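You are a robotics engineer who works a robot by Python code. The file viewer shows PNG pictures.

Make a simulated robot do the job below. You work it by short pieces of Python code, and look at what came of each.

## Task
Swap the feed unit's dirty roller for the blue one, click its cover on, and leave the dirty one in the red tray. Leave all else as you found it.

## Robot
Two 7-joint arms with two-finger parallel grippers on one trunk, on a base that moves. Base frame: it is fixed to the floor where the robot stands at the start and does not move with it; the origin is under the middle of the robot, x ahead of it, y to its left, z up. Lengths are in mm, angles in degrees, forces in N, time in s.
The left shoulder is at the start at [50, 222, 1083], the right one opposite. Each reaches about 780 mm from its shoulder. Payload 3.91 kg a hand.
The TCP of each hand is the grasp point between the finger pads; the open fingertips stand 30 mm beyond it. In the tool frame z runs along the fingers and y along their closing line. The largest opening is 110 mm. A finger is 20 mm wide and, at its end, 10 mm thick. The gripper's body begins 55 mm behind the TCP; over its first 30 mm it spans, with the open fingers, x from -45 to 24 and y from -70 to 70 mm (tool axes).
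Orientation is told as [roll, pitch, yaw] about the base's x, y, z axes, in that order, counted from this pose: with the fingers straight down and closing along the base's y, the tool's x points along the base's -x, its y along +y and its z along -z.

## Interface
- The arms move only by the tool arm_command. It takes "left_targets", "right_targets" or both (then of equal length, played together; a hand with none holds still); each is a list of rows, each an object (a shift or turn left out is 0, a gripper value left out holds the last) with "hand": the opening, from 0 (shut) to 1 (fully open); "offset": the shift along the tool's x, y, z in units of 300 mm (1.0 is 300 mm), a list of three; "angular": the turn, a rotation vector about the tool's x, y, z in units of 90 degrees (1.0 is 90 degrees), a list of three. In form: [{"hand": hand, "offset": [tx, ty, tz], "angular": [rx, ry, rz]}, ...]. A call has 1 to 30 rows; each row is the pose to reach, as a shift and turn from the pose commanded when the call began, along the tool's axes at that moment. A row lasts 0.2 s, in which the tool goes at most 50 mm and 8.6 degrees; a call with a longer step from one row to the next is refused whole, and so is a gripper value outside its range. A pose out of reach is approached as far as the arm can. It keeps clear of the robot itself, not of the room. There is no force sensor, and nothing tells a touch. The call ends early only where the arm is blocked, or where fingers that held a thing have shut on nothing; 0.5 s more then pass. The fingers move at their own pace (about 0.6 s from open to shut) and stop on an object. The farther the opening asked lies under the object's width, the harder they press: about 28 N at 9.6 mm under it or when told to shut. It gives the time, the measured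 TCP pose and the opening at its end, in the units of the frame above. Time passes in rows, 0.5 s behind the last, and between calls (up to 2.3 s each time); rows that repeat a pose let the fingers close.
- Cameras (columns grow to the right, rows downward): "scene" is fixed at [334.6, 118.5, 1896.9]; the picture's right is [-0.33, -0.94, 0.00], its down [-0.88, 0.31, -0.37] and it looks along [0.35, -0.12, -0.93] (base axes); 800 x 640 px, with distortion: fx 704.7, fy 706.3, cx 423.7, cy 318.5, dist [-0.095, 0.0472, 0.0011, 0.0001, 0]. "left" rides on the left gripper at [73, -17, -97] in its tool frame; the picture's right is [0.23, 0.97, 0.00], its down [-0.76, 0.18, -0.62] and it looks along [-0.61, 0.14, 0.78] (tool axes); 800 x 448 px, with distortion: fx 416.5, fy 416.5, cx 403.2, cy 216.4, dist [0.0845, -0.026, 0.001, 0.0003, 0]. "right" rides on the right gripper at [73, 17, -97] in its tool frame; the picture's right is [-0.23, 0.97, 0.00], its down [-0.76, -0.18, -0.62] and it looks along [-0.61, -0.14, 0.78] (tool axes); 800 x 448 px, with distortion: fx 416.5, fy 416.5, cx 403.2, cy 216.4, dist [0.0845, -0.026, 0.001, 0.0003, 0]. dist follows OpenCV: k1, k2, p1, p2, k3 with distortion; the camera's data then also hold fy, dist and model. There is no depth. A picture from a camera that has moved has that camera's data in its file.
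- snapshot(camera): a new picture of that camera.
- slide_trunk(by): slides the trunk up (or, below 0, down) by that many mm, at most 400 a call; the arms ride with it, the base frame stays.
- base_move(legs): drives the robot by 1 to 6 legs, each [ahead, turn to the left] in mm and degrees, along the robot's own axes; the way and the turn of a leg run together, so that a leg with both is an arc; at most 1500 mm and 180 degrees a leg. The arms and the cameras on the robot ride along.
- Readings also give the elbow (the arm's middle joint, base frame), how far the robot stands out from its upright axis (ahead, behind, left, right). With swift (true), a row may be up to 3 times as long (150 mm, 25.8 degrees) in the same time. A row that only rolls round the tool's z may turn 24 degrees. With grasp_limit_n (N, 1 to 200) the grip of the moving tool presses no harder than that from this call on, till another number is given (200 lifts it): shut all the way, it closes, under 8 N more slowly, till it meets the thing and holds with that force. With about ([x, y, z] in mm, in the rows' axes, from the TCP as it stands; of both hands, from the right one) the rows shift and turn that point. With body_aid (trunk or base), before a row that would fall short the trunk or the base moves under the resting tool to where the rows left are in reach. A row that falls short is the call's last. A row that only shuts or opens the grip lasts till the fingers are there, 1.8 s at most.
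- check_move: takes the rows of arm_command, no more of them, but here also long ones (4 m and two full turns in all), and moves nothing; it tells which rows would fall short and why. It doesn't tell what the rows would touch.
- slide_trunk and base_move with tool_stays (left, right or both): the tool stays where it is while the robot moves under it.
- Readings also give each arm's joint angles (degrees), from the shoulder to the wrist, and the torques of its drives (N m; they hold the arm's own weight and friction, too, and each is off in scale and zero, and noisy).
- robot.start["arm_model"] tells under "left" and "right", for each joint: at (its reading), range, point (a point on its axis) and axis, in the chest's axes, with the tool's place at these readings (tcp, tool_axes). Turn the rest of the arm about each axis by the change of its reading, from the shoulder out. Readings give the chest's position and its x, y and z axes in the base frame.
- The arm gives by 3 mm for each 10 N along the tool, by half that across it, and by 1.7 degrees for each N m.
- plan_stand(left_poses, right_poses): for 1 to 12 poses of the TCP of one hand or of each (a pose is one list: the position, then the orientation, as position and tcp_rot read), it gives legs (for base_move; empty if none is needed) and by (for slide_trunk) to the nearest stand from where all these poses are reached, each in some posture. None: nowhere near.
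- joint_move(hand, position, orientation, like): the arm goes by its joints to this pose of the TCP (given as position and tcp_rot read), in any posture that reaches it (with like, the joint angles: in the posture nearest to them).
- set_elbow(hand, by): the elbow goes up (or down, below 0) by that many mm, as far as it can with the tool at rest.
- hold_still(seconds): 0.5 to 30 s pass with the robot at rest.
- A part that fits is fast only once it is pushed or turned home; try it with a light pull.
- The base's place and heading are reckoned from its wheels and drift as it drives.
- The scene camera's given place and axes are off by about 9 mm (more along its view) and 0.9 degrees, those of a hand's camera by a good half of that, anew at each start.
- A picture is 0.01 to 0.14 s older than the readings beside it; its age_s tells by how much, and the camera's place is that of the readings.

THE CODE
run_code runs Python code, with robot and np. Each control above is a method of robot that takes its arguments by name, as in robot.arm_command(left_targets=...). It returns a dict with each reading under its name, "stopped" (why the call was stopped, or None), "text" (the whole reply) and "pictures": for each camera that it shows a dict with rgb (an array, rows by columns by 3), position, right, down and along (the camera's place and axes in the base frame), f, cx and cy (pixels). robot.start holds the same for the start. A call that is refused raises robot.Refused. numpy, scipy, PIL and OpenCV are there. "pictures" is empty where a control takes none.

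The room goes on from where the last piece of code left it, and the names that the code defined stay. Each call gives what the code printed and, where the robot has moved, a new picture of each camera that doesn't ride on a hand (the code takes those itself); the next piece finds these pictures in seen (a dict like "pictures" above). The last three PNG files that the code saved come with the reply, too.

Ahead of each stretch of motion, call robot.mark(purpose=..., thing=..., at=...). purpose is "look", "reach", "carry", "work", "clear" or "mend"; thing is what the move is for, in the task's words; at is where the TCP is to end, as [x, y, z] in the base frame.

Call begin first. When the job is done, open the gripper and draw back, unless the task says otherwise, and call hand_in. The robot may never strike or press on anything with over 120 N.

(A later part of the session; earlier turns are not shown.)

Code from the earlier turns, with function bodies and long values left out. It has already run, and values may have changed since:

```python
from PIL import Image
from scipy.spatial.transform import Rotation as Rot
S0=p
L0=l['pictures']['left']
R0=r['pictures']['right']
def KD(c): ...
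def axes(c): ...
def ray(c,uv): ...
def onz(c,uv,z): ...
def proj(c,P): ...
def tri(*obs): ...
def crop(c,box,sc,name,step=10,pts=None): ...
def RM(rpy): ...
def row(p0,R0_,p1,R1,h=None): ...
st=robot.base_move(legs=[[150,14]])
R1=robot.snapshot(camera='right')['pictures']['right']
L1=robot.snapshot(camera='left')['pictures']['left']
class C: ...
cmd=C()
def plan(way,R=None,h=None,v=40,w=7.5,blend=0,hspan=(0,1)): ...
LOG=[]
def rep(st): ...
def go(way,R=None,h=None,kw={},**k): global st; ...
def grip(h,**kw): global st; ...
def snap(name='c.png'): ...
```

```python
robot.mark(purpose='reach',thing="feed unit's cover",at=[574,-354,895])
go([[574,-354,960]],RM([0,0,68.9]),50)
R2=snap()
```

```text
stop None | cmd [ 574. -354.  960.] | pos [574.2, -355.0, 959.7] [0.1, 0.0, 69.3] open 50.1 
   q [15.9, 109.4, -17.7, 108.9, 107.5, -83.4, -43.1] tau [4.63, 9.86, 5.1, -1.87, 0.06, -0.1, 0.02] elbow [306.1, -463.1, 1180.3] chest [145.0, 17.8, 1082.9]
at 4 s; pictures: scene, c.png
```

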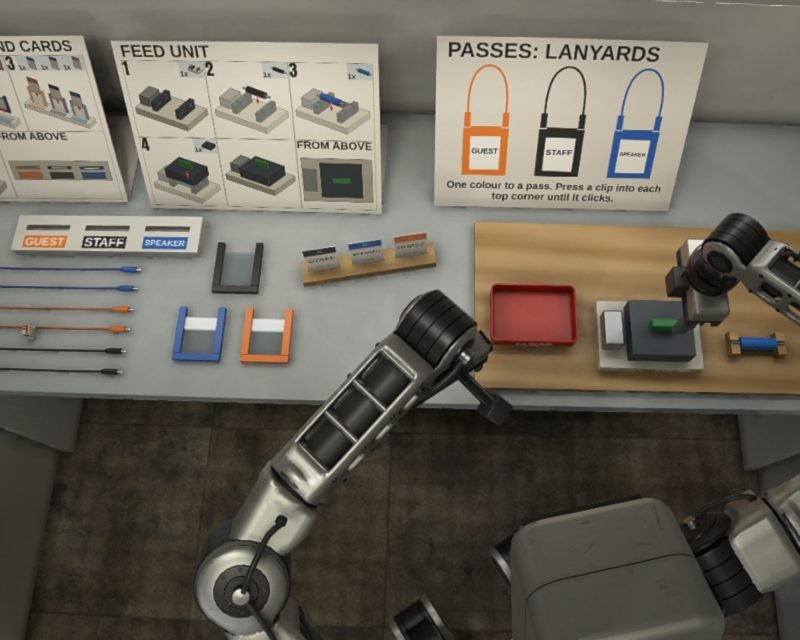

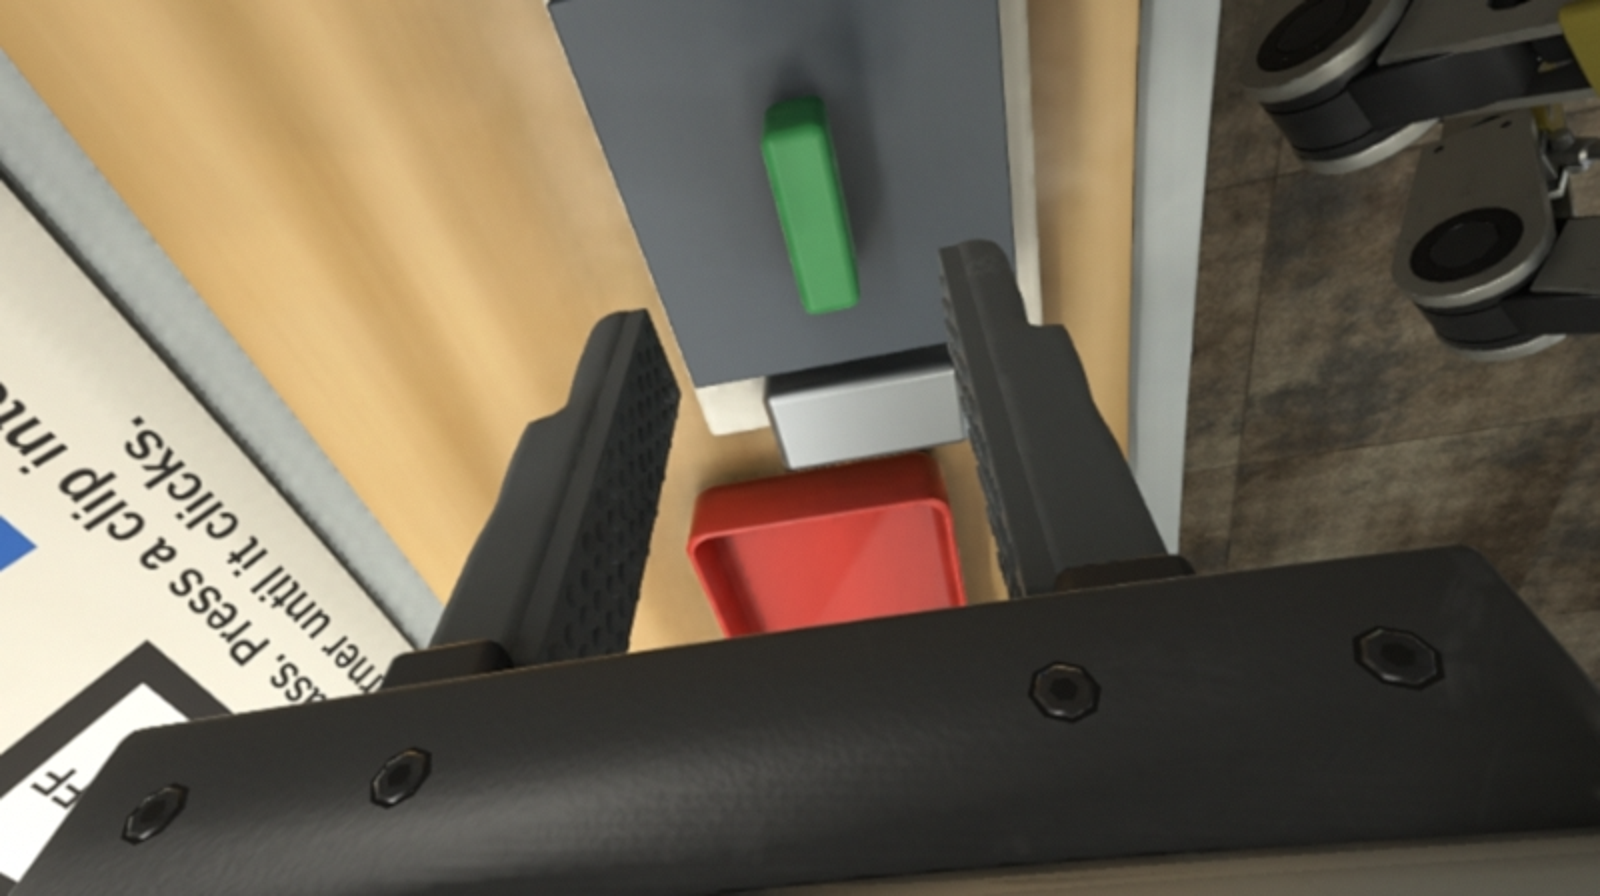

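```python
def tp(c,pts):
    q=c['st'];return np.array(q['right_position'])+np.array(pts,float)@RM(q['right_tcp_rot']).T
f2=proj(R2,tp(R2,[[10,25,30],[-10,25,30],[10,-25,30],[-10,-25,30]]));print(f2)
f1=proj(R1,tp(R1,[[10,55,30],[-10,55,30],[10,-55,30],[-10,-55,30]]));print(f1)
crop(R2,(260,0,540,250),5,'a.png',20,f2)
crop(R1,(200,80,620,240),4,'b.png',20,f1)
print('cover BL',tri((R1,(371,239.5)),(R2,(347.5,194))))
print('cover BR',tri((R1,(243,203)),(R2,(276.5,2))))
print('base BL',tri((R1,(415,236)),(R2,(355.5,217))))
for c in (R1,R2):
    q=c['st'];Rt=RM(q['right_tcp_rot']);print(Rt.T@(c['position']-np.array(q['right_position'])));print((Rt.T@axes(c)).round(4).tolist())
```

```text
[[467.19 119.48]
 [474.6  170.24]
 [322.75 150.27]
 [341.35 196.25]]
[[571.    97.61]
 [569.66 152.07]
 [250.05 166.08]
 [273.96 209.63]]
cover BL (array([ 631.32, -322.87,  866.19]), [0.8, 0.8])
cover BR (array([ 595.08, -413.38,  867.53]), [0.3, 0.3])
base BL (array([ 657.68, -286.91,  831.2 ]), [0.5, 0.5])
[ 74.55  15.94 -97.8 ]
[[-0.2282, -0.7616, -0.6066], [0.9736, -0.1781, -0.1426], [0.0006, -0.6232, 0.7821]]
[ 73.66  18.3  -97.17]
[[-0.2278, -0.7624, -0.6056], [0.9737, -0.1788, -0.1412], [-0.0006, -0.6219, 0.7831]]
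at 4 s; pictures: a.png, b.png
```

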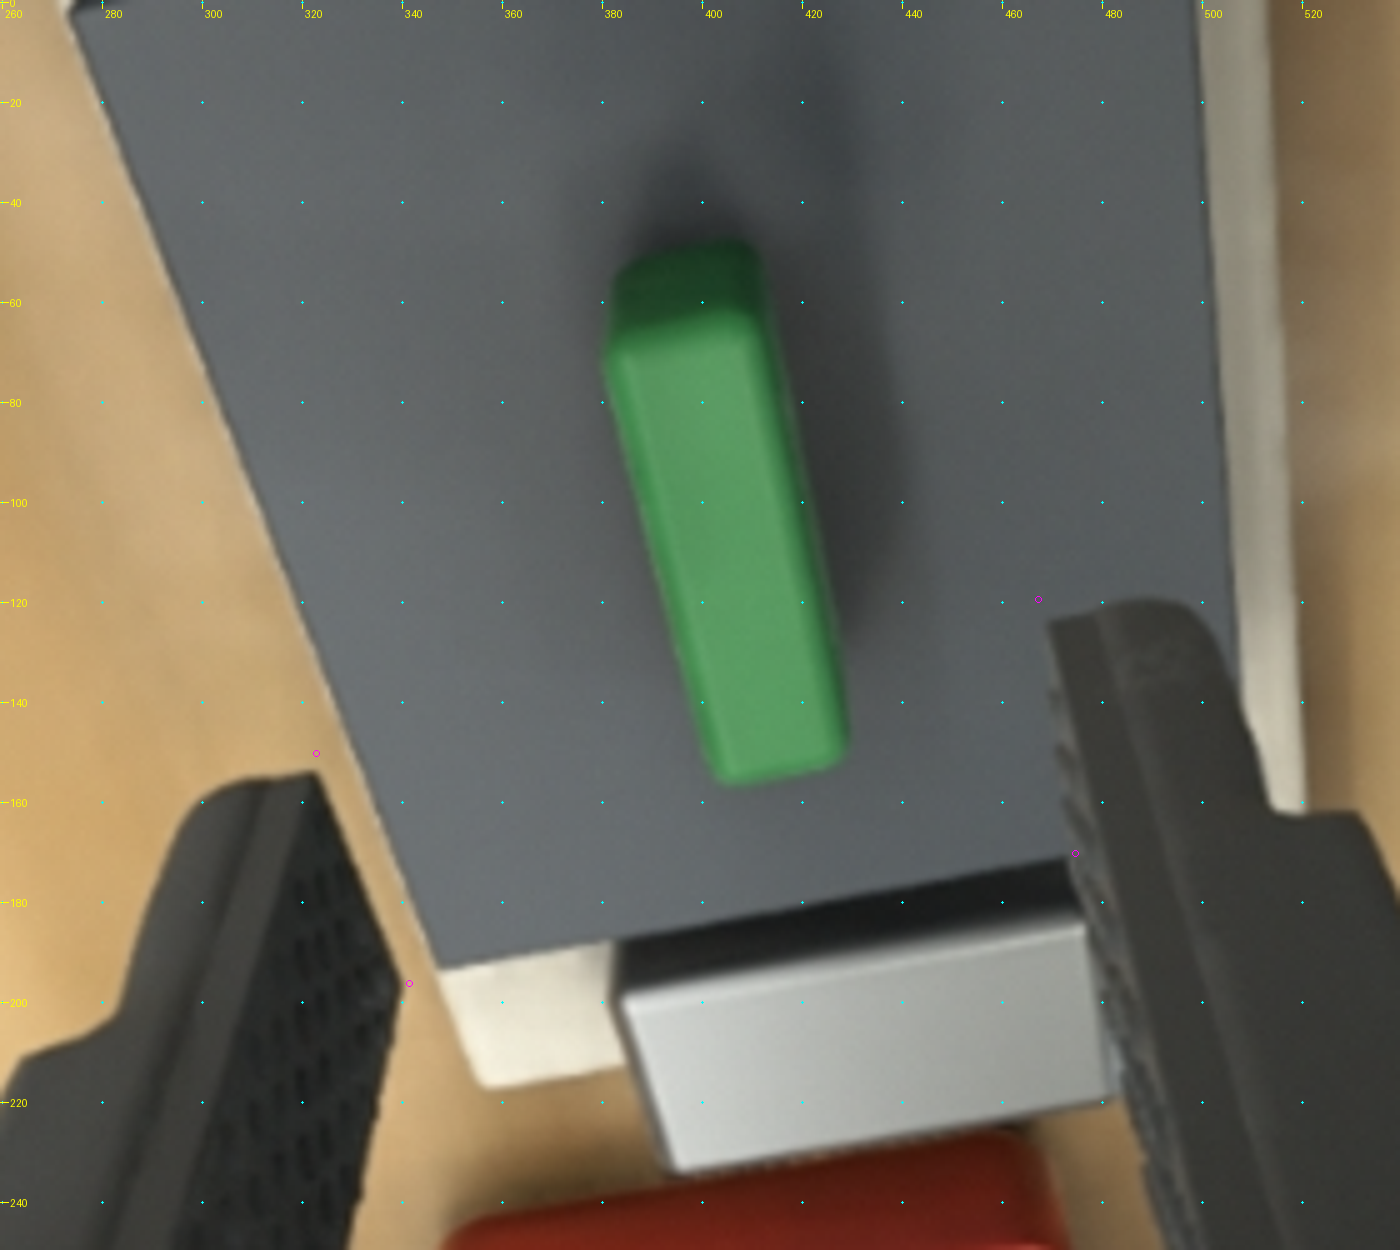

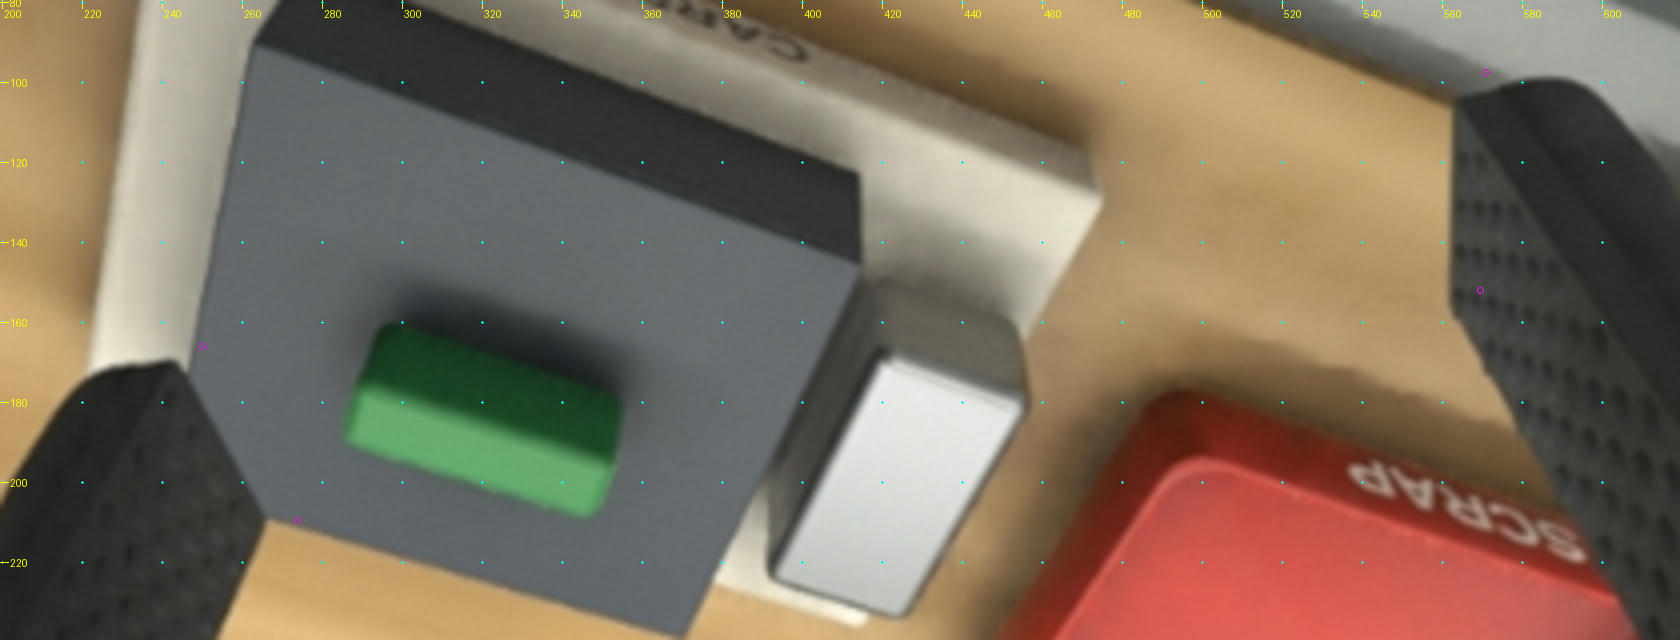

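```python
from scipy.optimize import least_squares
HE_p=np.array([73.,17,-97]);U,_,Vt=np.linalg.svd(np.array([[-0.228,-0.762,-0.6061],[0.9737,-0.1785,-0.1419],[0,-0.6225,0.7826]]));HE_R=U@Vt
def viewpose(c):
    q=c['st'];Rm=RM(q['right_tcp_rot']);Rc=axes(c)@HE_R.T
    Ra=Rot.from_matrix([Rm,Rc]).mean().as_matrix()
    return (np.array(q['right_position'])+c['position']-Ra@HE_p)/2,Ra
def mkcam(c,P,Rt,he):
    A=Rt@Rot.from_rotvec(np.radians(he[3:6])).as_matrix()@HE_R
    d=dict(c);d.update(position=P+Rt@(HE_p+he[:3]),right=A[:,0],down=A[:,1],along=A[:,2]);return d
FO=[((1,55.05),(563,104.5)),((-1,55.05),(562,158)),((1,-55.05),(243.5,169.5)),((-1,-55.05),(266,209)),((1,25.05),(469,124)),((1,-25.05),(323,154)),((-1,-25.05),(340,197))]
PAR=dict(ux=570,uy=-352,yaw=-21.1,cz=867,cn=45,ct=50,hz=888,hn=6,ht=21,bz=828,bn0=-57,bn1=57,bt0=-70,bt1=95,cb=838,fw=9.5,fz=30)
PRI=dict(fw=(9.7,.7),fz=(30,.7))
def UW(g,q):
    return Rot.from_euler('z',g['yaw'],degrees=True).apply(np.array(q,float))+[g['ux'],g['uy'],0]
V={'1':R1,'2':R2}
OB=[('1','(-cn,ct,cz)',(415,145.5),.6),('1','(-cn,-ct,cz)',(262.5,90),.6),('1','(cn,ct,cz)',(371,239.5),.6),('1','(-cn,ct,cb)',(414.5,123),.6),('1','(-cn,-ct,cb)',(275.5,70),.6),
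('1','(bn0,bt0,bz)',(241,38),1.5),('1','(bn0,bt1,bz)',(475.5,128.5),1.5),('1','(bn1,bt1,bz)',(415.5,236.5),1.5),('2','(bn1,bt1,bz)',(355.5,217.5),1.5),
('2','(cn,ct,cz)',(347.5,194),.6),('2','(cn,-ct,cz)',(273.5,2.5),.8),
('1','(-hn,-ht,hz)',(290,174.5),1.5),('1','(hn,-ht,hz)',(285,190.5),1.5),('1','(hn,ht,hz)',(348,210),1.5),('1','(-hn,ht,hz)',(354,195),1.5),
('2','(hn,-ht,hz)',(380,69),1.5),('2','(-hn,-ht,hz)',(412,61),1.5),('2','(hn,ht,hz)',(402.5,157.5),1.5),('2','(-hn,ht,hz)',(430.5,151.5),1.5)]
LN=[('2','(-cn,-ct,cz)','(-cn,ct,cz)',[(499,2),(503,70),(507,130)],.7),('1','(cn,-ct,cz)','(cn,ct,cz)',[(267,209.5)],.7),('1','(cn,-ct,cz)','(-cn,-ct,cz)',[(247,172)],.7),('2','(cn,ct,cz)','(-cn,ct,cz)',[(472,171)],.7)]
def BA():
    global G,HE,CAM,VP
    ks=list(PAR);vs=list(V);vp={k:viewpose(V[k]) for k in vs}
    comp={}
    def ev(e,g):
        if e not in comp:comp[e]=compile(e,'e','eval')
        return UW(g,eval(comp[e],{'np':np},g))
    def unpack(x):
        he=x[:6];g=dict(zip(ks,x[6:6+len(ks)]));dv=x[6+len(ks):].reshape(-1,6)
        ps={k:(vp[k][0]+d[:3],Rot.from_rotvec(np.radians(d[3:])).as_matrix()@vp[k][1]) for k,d in zip(vs,dv)}
        return he,g,dv,{k:mkcam(V[k],*ps[k],he) for k in vs},ps
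    def res(x):
        he,g,dv,cam,_=unpack(x);r=[]
        for v,e,uv,sg in OB:r+=list((proj(cam[v],ev(e,g))[0]-uv)/sg)
        for v,e0,e1,uvs,sg in LN:
            c=cam[v];nn=np.cross(ev(e0,g)-c['position'],ev(e1,g)-c['position']);nn/=np.linalg.norm(nn)
            r+=[416*nn@ray(c,uv)[1]/sg for uv in uvs]
        c=mkcam(R1,np.zeros(3),np.eye(3),he)
        for (sx,y),uv in FO:r+=list((proj(c,[sx*g['fw'],y,g['fz']])[0]-uv)/1.)
        r+=list(he/[3,3,3,.35,.35,.35])+list((dv/[.5,.5,.5,.08,.08,.08]).ravel())+[(g[k]-m)/sg for k,(m,sg) in PRI.items()]
        return np.array(r)
    o=least_squares(res,np.r_[np.zeros(6),[PAR[k] for k in ks],np.zeros(6*len(vs))],loss='soft_l1',f_scale=2)
    HE,G,dv,CAM,VP=unpack(o.x);sd=np.sqrt(np.diag(np.linalg.pinv(o.jac.T@o.jac)))
    print('HE',HE,sd[:6]);print({k:(round(float(G[k]),2),round(float(e),1)) for k,e in zip(ks,sd[6:])});print('dv',dv);print('res',o.fun.round(1))
    PAR.update(G)
BA()
```

```text
HE [ 2.38  1.43  0.21  0.26 -0.17 -0.54] [0.58 0.65 0.83 0.21 0.23 0.19]
{'ux': (572.56, 0.6), 'uy': (-351.62, 0.6), 'yaw': (-20.57, 0.2), 'cz': (862.95, 1.5), 'cn': (45.59, 0.3), 'ct': (50.05, 0.3), 'hz': (883.91, 1.5), 'hn': (6.78, 0.3), 'ht': (21.38, 0.3), 'bz': (827.34, 3.4), 'bn0': (-56.67, 1.4), 'bn1': (57.77, 1.6), 'bt0': (-74.23, 1.2), 'bt1': (94.35, 1.6), 'cb': (829.83, 1.8), 'fw': (9.56, 0.2), 'fz': (29.99, 0.7)}
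dv [[ 0.03  0.05 -0.05  0.01 -0.01 -0.  ]
 [-0.03 -0.05  0.05  0.   -0.    0.01]]
res [ 0.3 -0.2  0.2 -0.1 -0.3  0.4 -0.2 -0.3  0.2  0.5  0.1 -0.2 -0.1  0.2
 -0.1 -0.1 -0.   0.1  0.2  0.3  0.  -0.4 -0.3 -0.1  0.1 -0.1 -0.2 -0.3
 -0.3 -0.2 -0.2 -0.1 -0.   0.3  0.1 -0.   0.2  0.3 -0.4  0.   0.2 -0.1
 -0.1  0.2  0.2  0.3 -0.  -1.7 -0.7 -0.4 -0.1  1.6 -1.1  0.6  0.8 -0.5
  1.   0.1  0.8  0.5  0.1  0.7 -0.5 -1.5  0.1  0.1 -0.1  0.1 -0.1 -0.
 -0.1 -0.1  0.1  0.  -0.   0.1 -0.2 -0. ]
at 4 s; pictures: none, as the robot has not moved
```

```python
off=VP['2'][0]-cmd.p;print(off)
robot.mark(purpose='reach',thing="feed unit's cover",at=[572.6,-351.6,897])
go([np.array([572.6,-351.6,897])-off],None,32,v=25)
R3=snap('a.png')
```

```text
[-0.58 -1.14 -0.18]
stop None | cmd [ 573.18 -350.46  897.18] | pos [571.4, -351.2, 897.0] [0.1, 0.1, 68.8] open 31.9 
   q [13.3, 105.0, -23.9, 111.1, 100.4, -75.7, -40.1] tau [4.67, 9.87, 5.05, -0.97, -0.04, 0.0, 0.06] elbow [316.8, -468.4, 1152.7] chest [145.1, 17.8, 1082.9]
at 5 s; pictures: scene, a.png
```

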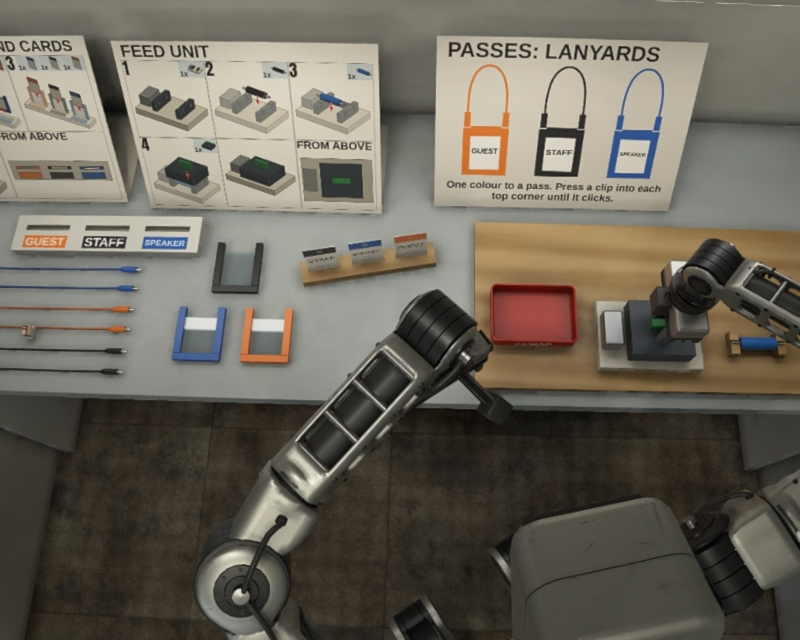

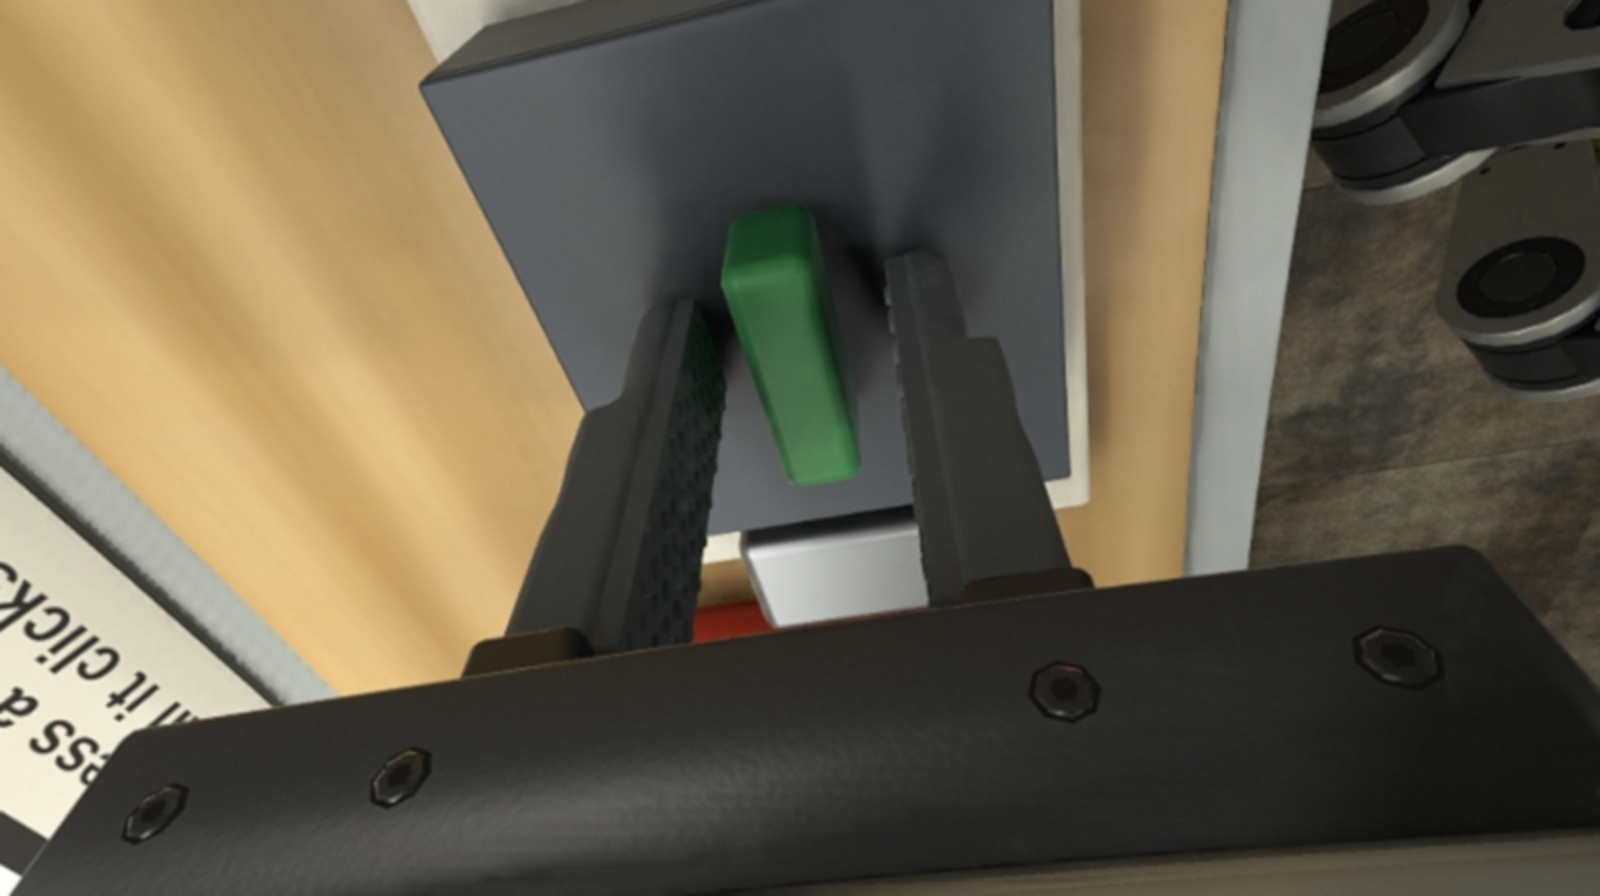

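```python
grip(0)
R4=snap('a.png')
V['3']=R3
OB+=[('3','(cn,-ct,cz)',(210,43),.7),('3','(-cn,ct,cz)',(534.5,238.5),.7),('3','(cn,-ct,cb)',(243,13),.8),('3','(bn0,bt1,bz)',(544,250.5),1.5)]
BA()
crop(R3,(190,0,570,280),4,'b.png',20,proj(CAM['3'],[UW(G,(a*G['cn'],b*G['ct'],z)) for a in(1,-1) for b in (1,-1) for z in (G['cz'],G['cb'])]))
print(VP['3'][0],viewpose(R4)[0])
```

```text
stop None | cmd [ 573.18 -350.46  897.18] | pos [571.5, -351.0, 897.0] [0.1, 0.0, 68.8] open 13.2 
   q [13.4, 105.1, -24.0, 111.1, 100.5, -75.6, -40.1] tau [5.38, 11.22, 4.15, -1.58, -0.18, -0.29, -0.07] elbow [316.8, -468.4, 1152.7] chest [145.2, 17.9, 1082.8]
HE [ 2.39  1.22  0.16  0.18 -0.17 -0.54] [0.51 0.58 0.81 0.18 0.19 0.18]
{'ux': (571.8, 0.6), 'uy': (-351.43, 0.5), 'yaw': (-20.66, 0.2), 'cz': (863.52, 1.2), 'cn': (45.36, 0.2), 'ct': (49.95, 0.3), 'hz': (884.41, 1.3), 'hn': (6.75, 0.3), 'ht': (21.32, 0.3), 'bz': (828.45, 1.8), 'bn0': (-56.86, 0.7), 'bn1': (57.21, 1.2), 'bt0': (-73.87, 1.0), 'bt1': (93.8, 1.1), 'cb': (829.98, 1.4), 'fw': (9.56, 0.2), 'fz': (29.99, 0.7)}
dv [[-0.15 -0.02 -0.11  0.    0.01 -0.02]
 [-0.51  0.26 -0.    0.02  0.02 -0.  ]
 [ 0.75 -0.24  0.11 -0.   -0.02  0.02]]
res [ 0.4  0.1  0.2 -0.  -0.3  0.4 -0.3 -0.5  0.4  0.2  0.2 -0.4 -0.2  0.1
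 -0.3 -0.1  0.   0.1  0.4  0.4  0.4 -0.8 -0.3 -0.1  0.1 -0.1 -0.2 -0.3
 -0.2 -0.2 -0.  -0.1  0.2  0.3  0.3  0.   0.3  0.3 -0.7 -0.3 -0.  -0.4
  0.3  1.1 -0.2  0.2 -0.4 -0.1 -0.  -0.   0.1 -0.   0.2  0.2 -0.  -1.8
 -0.7 -0.3 -0.1  1.8 -1.   0.6  0.9 -0.5  1.1  0.1  0.8  0.4  0.1  0.5
 -0.5 -1.6 -0.3 -0.  -0.2  0.1  0.1 -0.2 -1.   0.5 -0.   0.2  0.2 -0.
  1.5 -0.5  0.2 -0.  -0.3  0.2 -0.2 -0. ]
[ 571.8  -350.76  896.46] [ 571.17 -350.32  896.39]
at 6 s; pictures: scene, a.png, b.png
```

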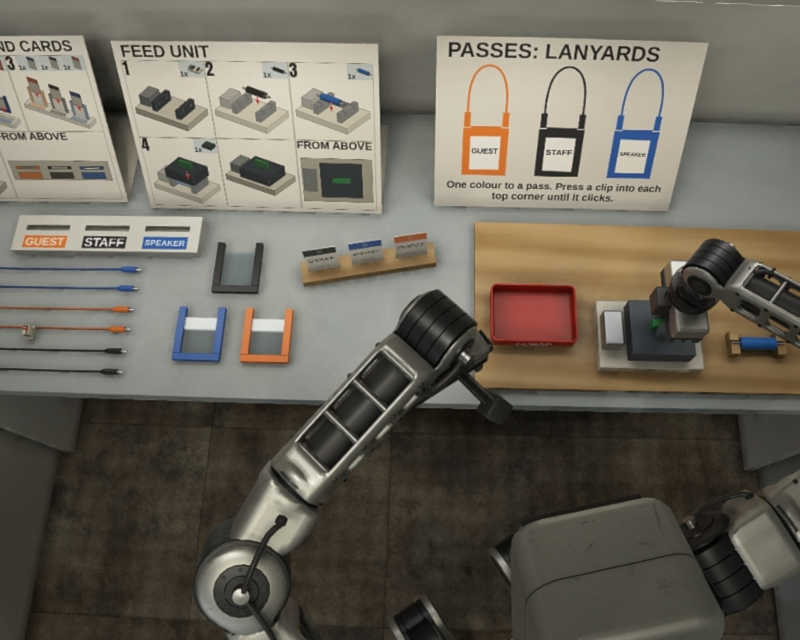

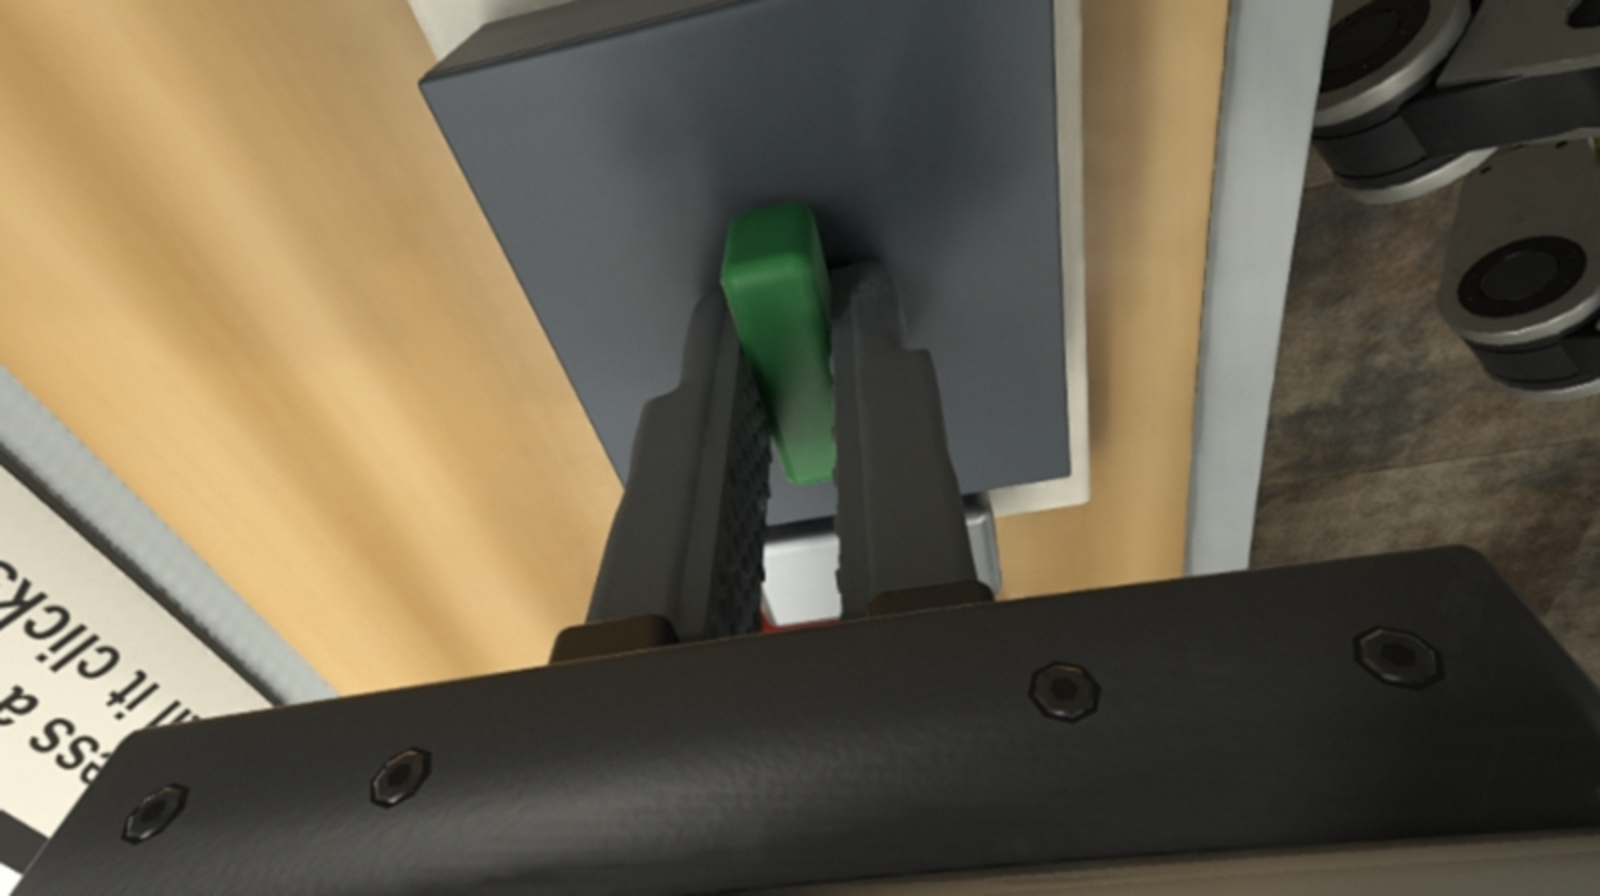

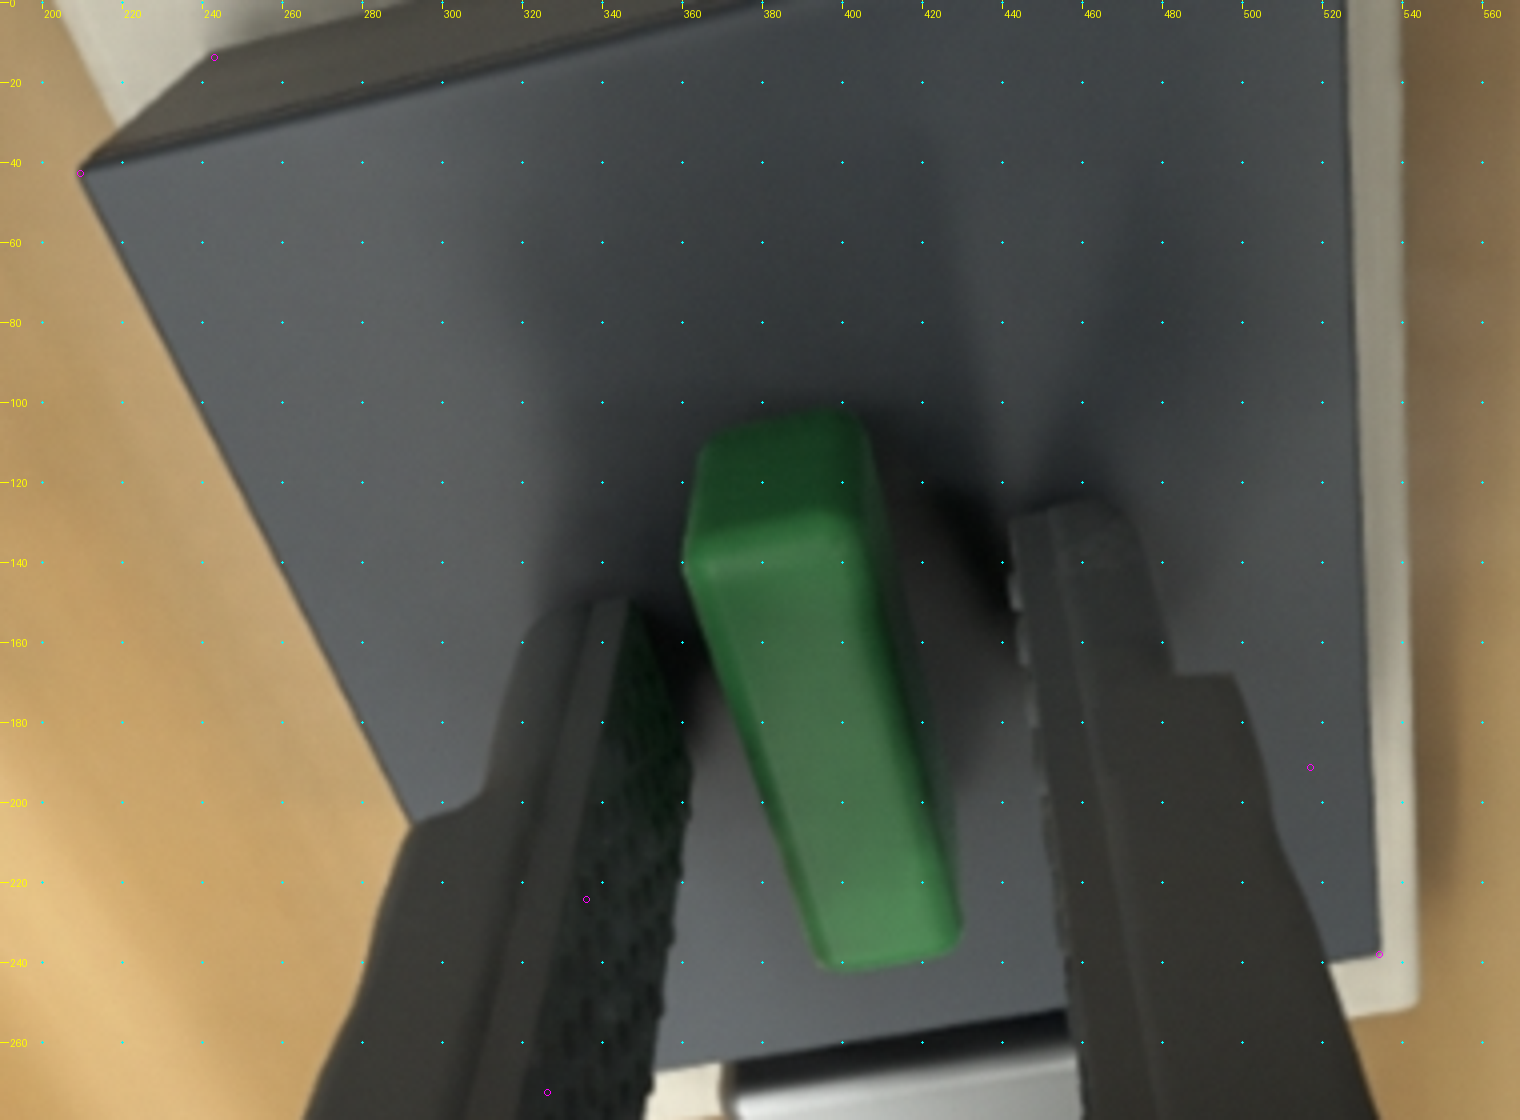

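```python
COVER_CMD=cmd.p.copy();RW=cmd.R.copy()
robot.mark(purpose='work',thing="feed unit's cover",at=(cmd.p+[0,0,22]).tolist())
go([cmd.p+[0,0,22]],v=5)
R5=snap('a.png')
```

```text
stop None | cmd [ 573.18 -350.46  919.18] | pos [572.8, -351.5, 918.9] [0.2, -0.2, 68.8] open 13.2 
   q [15.2, 106.7, -22.6, 110.7, 103.3, -78.2, -41.2] tau [5.13, 11.55, 5.24, -2.21, -0.45, -0.54, 0.01] elbow [313.7, -466.7, 1163.6] chest [145.3, 17.8, 1082.8]
at 8 s; pictures: scene, a.png
```

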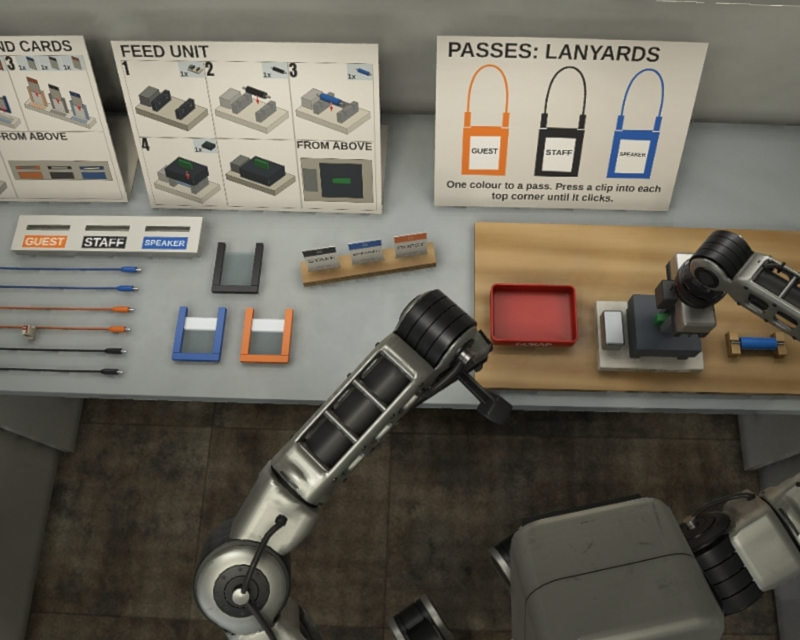

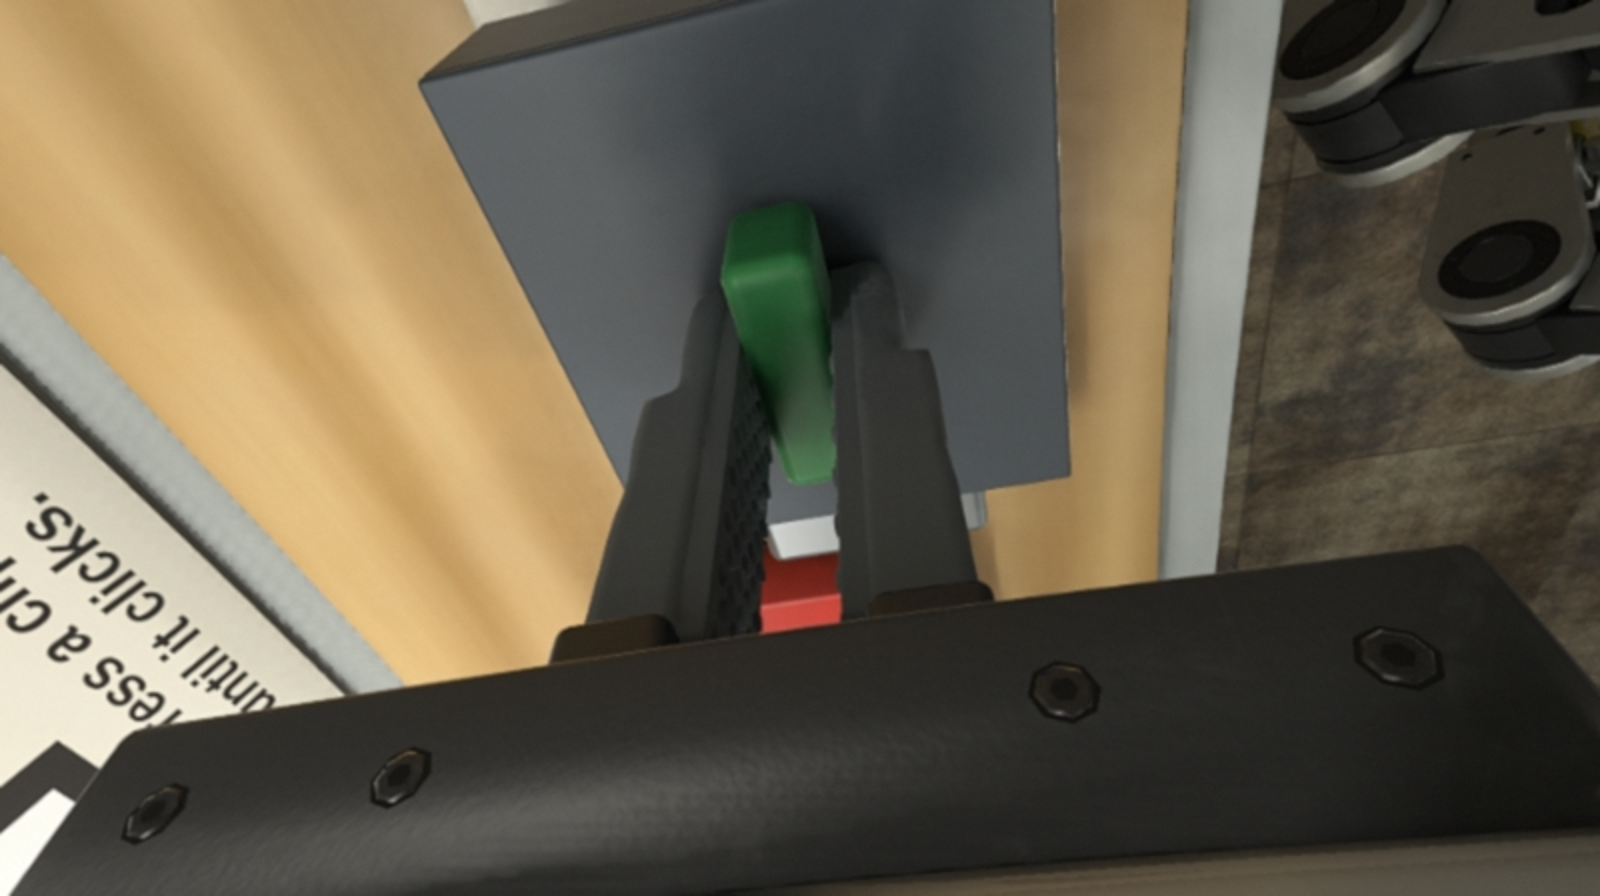

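```python
PAR['z0']=810
OB+=[('1','(bn0,bt0,z0)',(253,28.5),1.5),('1','(bn0,bt1,z0)',(471,116),1.5)]
BA()
def LW(P):return Rot.from_euler('z',-G['yaw'],degrees=True).apply(np.array(P,float)-[G['ux'],G['uy'],0])
for uv in [(475,223),(799,231),(668,210),(474.7,387.5),(534,316)]:print(uv,LW(onz(S0,uv,G['z0'])))
print('scene cover',[LW(onz(S0,uv,G['cz'])) for uv in [(632.5,353.5),(695.3,355),(628.5,299.5),(689.5,301)]])
crop(R1,(420,100,740,310),5,'a.png',20)
N=Rot.from_euler('z',G['yaw'],degrees=True).apply([1,0,0]);T=np.cross([0,0,1],N);Z=np.array([0,0,1.])
print(robot.check_move(right_targets=plan([COVER_CMD+55*Z,COVER_CMD+55*Z+130*N,COVER_CMD+130*N-18*Z],blend=20,v=30)[0])['text'])
```

```text
HE [ 2.37  1.23  0.15  0.18 -0.16 -0.54] [0.51 0.58 0.81 0.18 0.19 0.18]
{'ux': (571.79, 0.6), 'uy': (-351.44, 0.5), 'yaw': (-20.66, 0.2), 'cz': (863.52, 1.2), 'cn': (45.36, 0.2), 'ct': (49.95, 0.3), 'hz': (884.41, 1.3), 'hn': (6.75, 0.3), 'ht': (21.32, 0.3), 'bz': (828.62, 1.8), 'bn0': (-56.79, 0.7), 'bn1': (57.12, 1.1), 'bt0': (-73.28, 0.8), 'bt1': (93.66, 1.0), 'cb': (829.97, 1.4), 'fw': (9.56, 0.2), 'fz': (29.99, 0.7), 'z0': (806.29, 2.8)}
dv [[-0.14 -0.02 -0.1   0.    0.01 -0.02]
 [-0.52  0.26 -0.    0.02  0.02 -0.  ]
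 [ 0.75 -0.24  0.11 -0.   -0.02  0.02]]
res [ 0.4  0.1  0.2 -0.  -0.3  0.4 -0.3 -0.4  0.4  0.2  0.8 -0.  -0.3  0.2
 -0.3 -0.1  0.1  0.1  0.4  0.4  0.4 -0.8 -0.3 -0.1  0.1 -0.1 -0.2 -0.3
 -0.3 -0.2 -0.  -0.1  0.2  0.3  0.2  0.   0.3  0.3 -0.7 -0.4 -0.  -0.4
  0.3  1.1 -0.2  0.3 -0.7 -0.3  0.2 -0.3 -0.4 -0.1  0.  -0.   0.1 -0.
  0.2  0.2 -0.  -1.8 -0.7 -0.3 -0.1  1.7 -1.   0.6  0.9 -0.5  1.1  0.1
  0.8  0.4  0.1  0.5 -0.4 -1.6 -0.3 -0.  -0.2  0.   0.1 -0.2 -1.   0.5
 -0.   0.2  0.2 -0.   1.5 -0.5  0.2 -0.  -0.3  0.2 -0.2 -0. ]
(475, 223) [224.13 279.3  806.29]
(799, 231) [ 225.74 -304.78  806.29]
(668, 210) [260.6  -68.34 806.29]
(474.7, 387.5) [-75.05 281.24 806.29]
(534, 316) [ 50.33 181.63 806.29]
scene cover [array([-31.93,  38.52, 863.52]), array([-32.41, -61.26, 863.52]), array([ 59.33,  37.08, 863.52]), array([ 59.17, -62.73, 863.52])]
every row is in reach
at 8 s; pictures: scene, a.png
```

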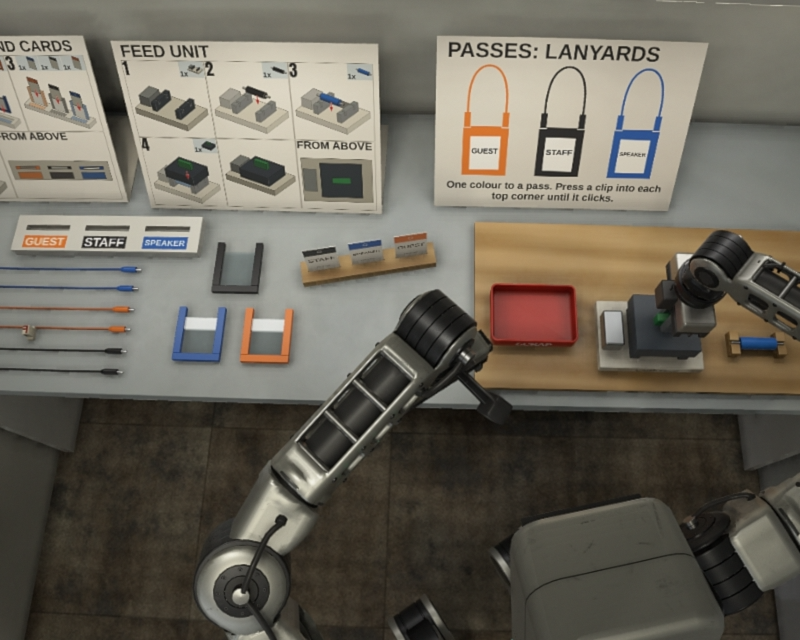

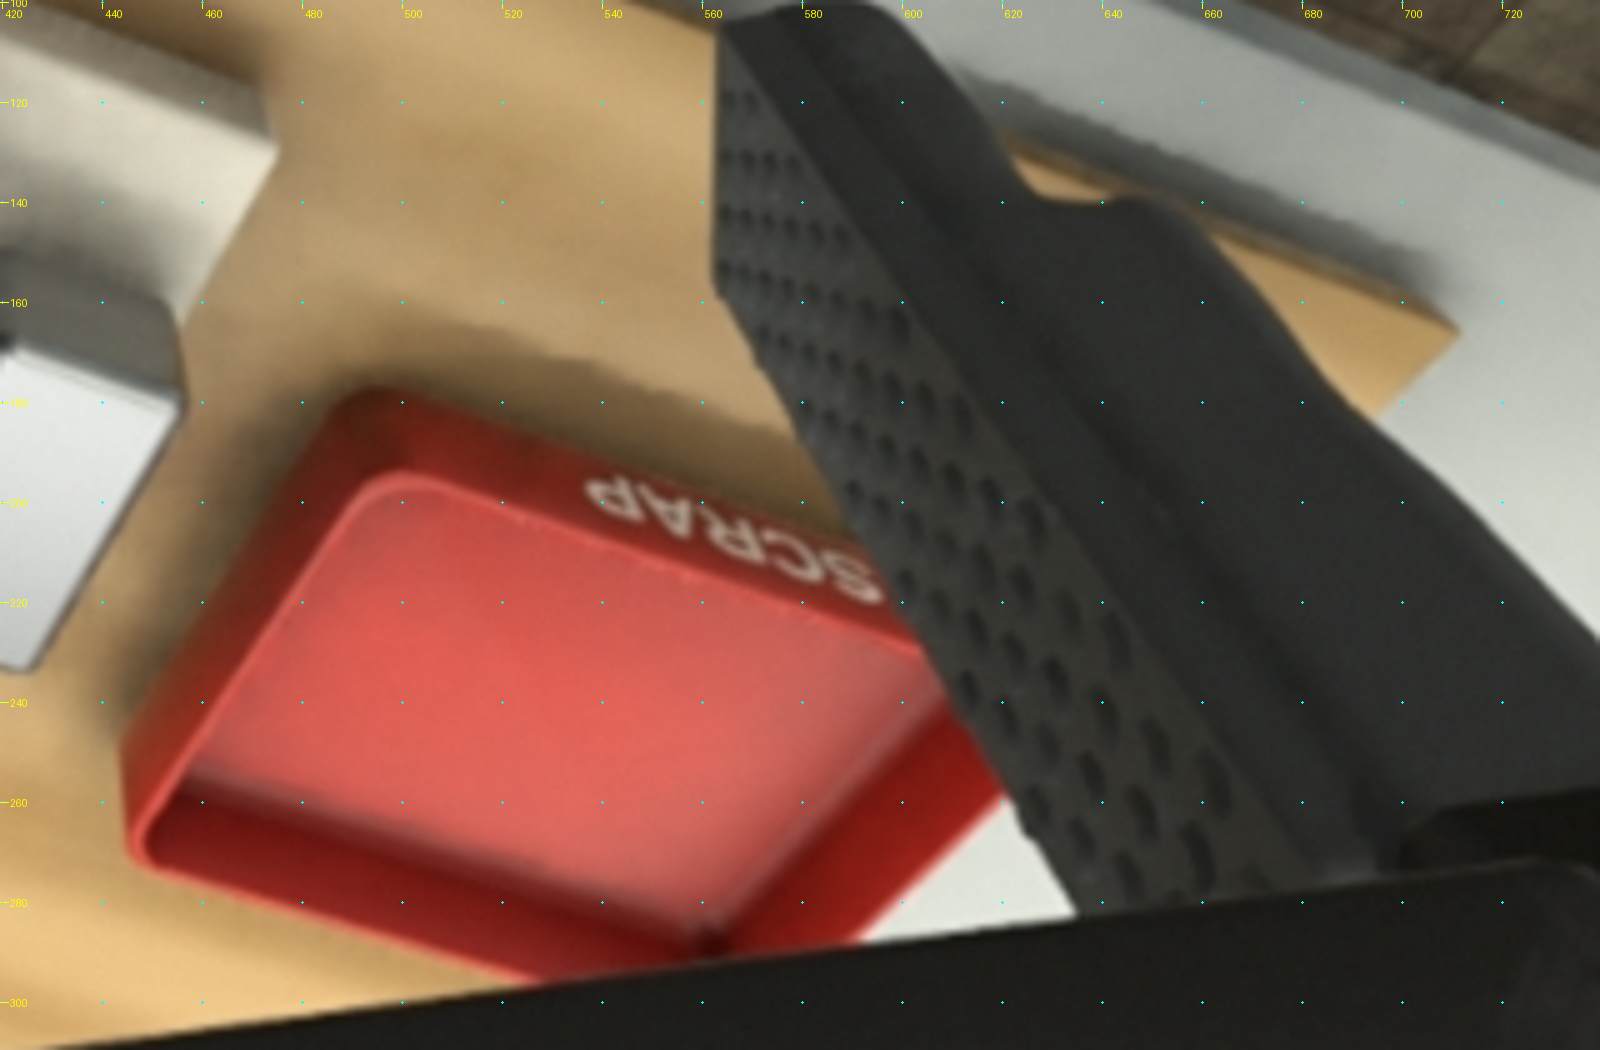

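```python
PARK=COVER_CMD+130*N
robot.mark(purpose='carry',thing="feed unit's cover",at=(PARK-22*Z).tolist())
go([COVER_CMD+60*Z,PARK+60*Z,PARK-17*Z],blend=22,v=28)
R6=snap('a.png')
```

```text
stop None | cmd [ 694.82 -396.33  880.18] | pos [694.2, -397.0, 880.1] [0.1, 0.0, 68.8] open 13.2 
   q [-47.2, 117.1, 20.6, 72.9, 117.9, -68.9, -61.7] tau [9.52, 8.24, 4.42, -2.91, 0.04, 0.07, 0.06] elbow [424.0, -413.1, 1164.6] chest [145.1, 17.7, 1083.0]
at 10 s; pictures: scene, a.png
```

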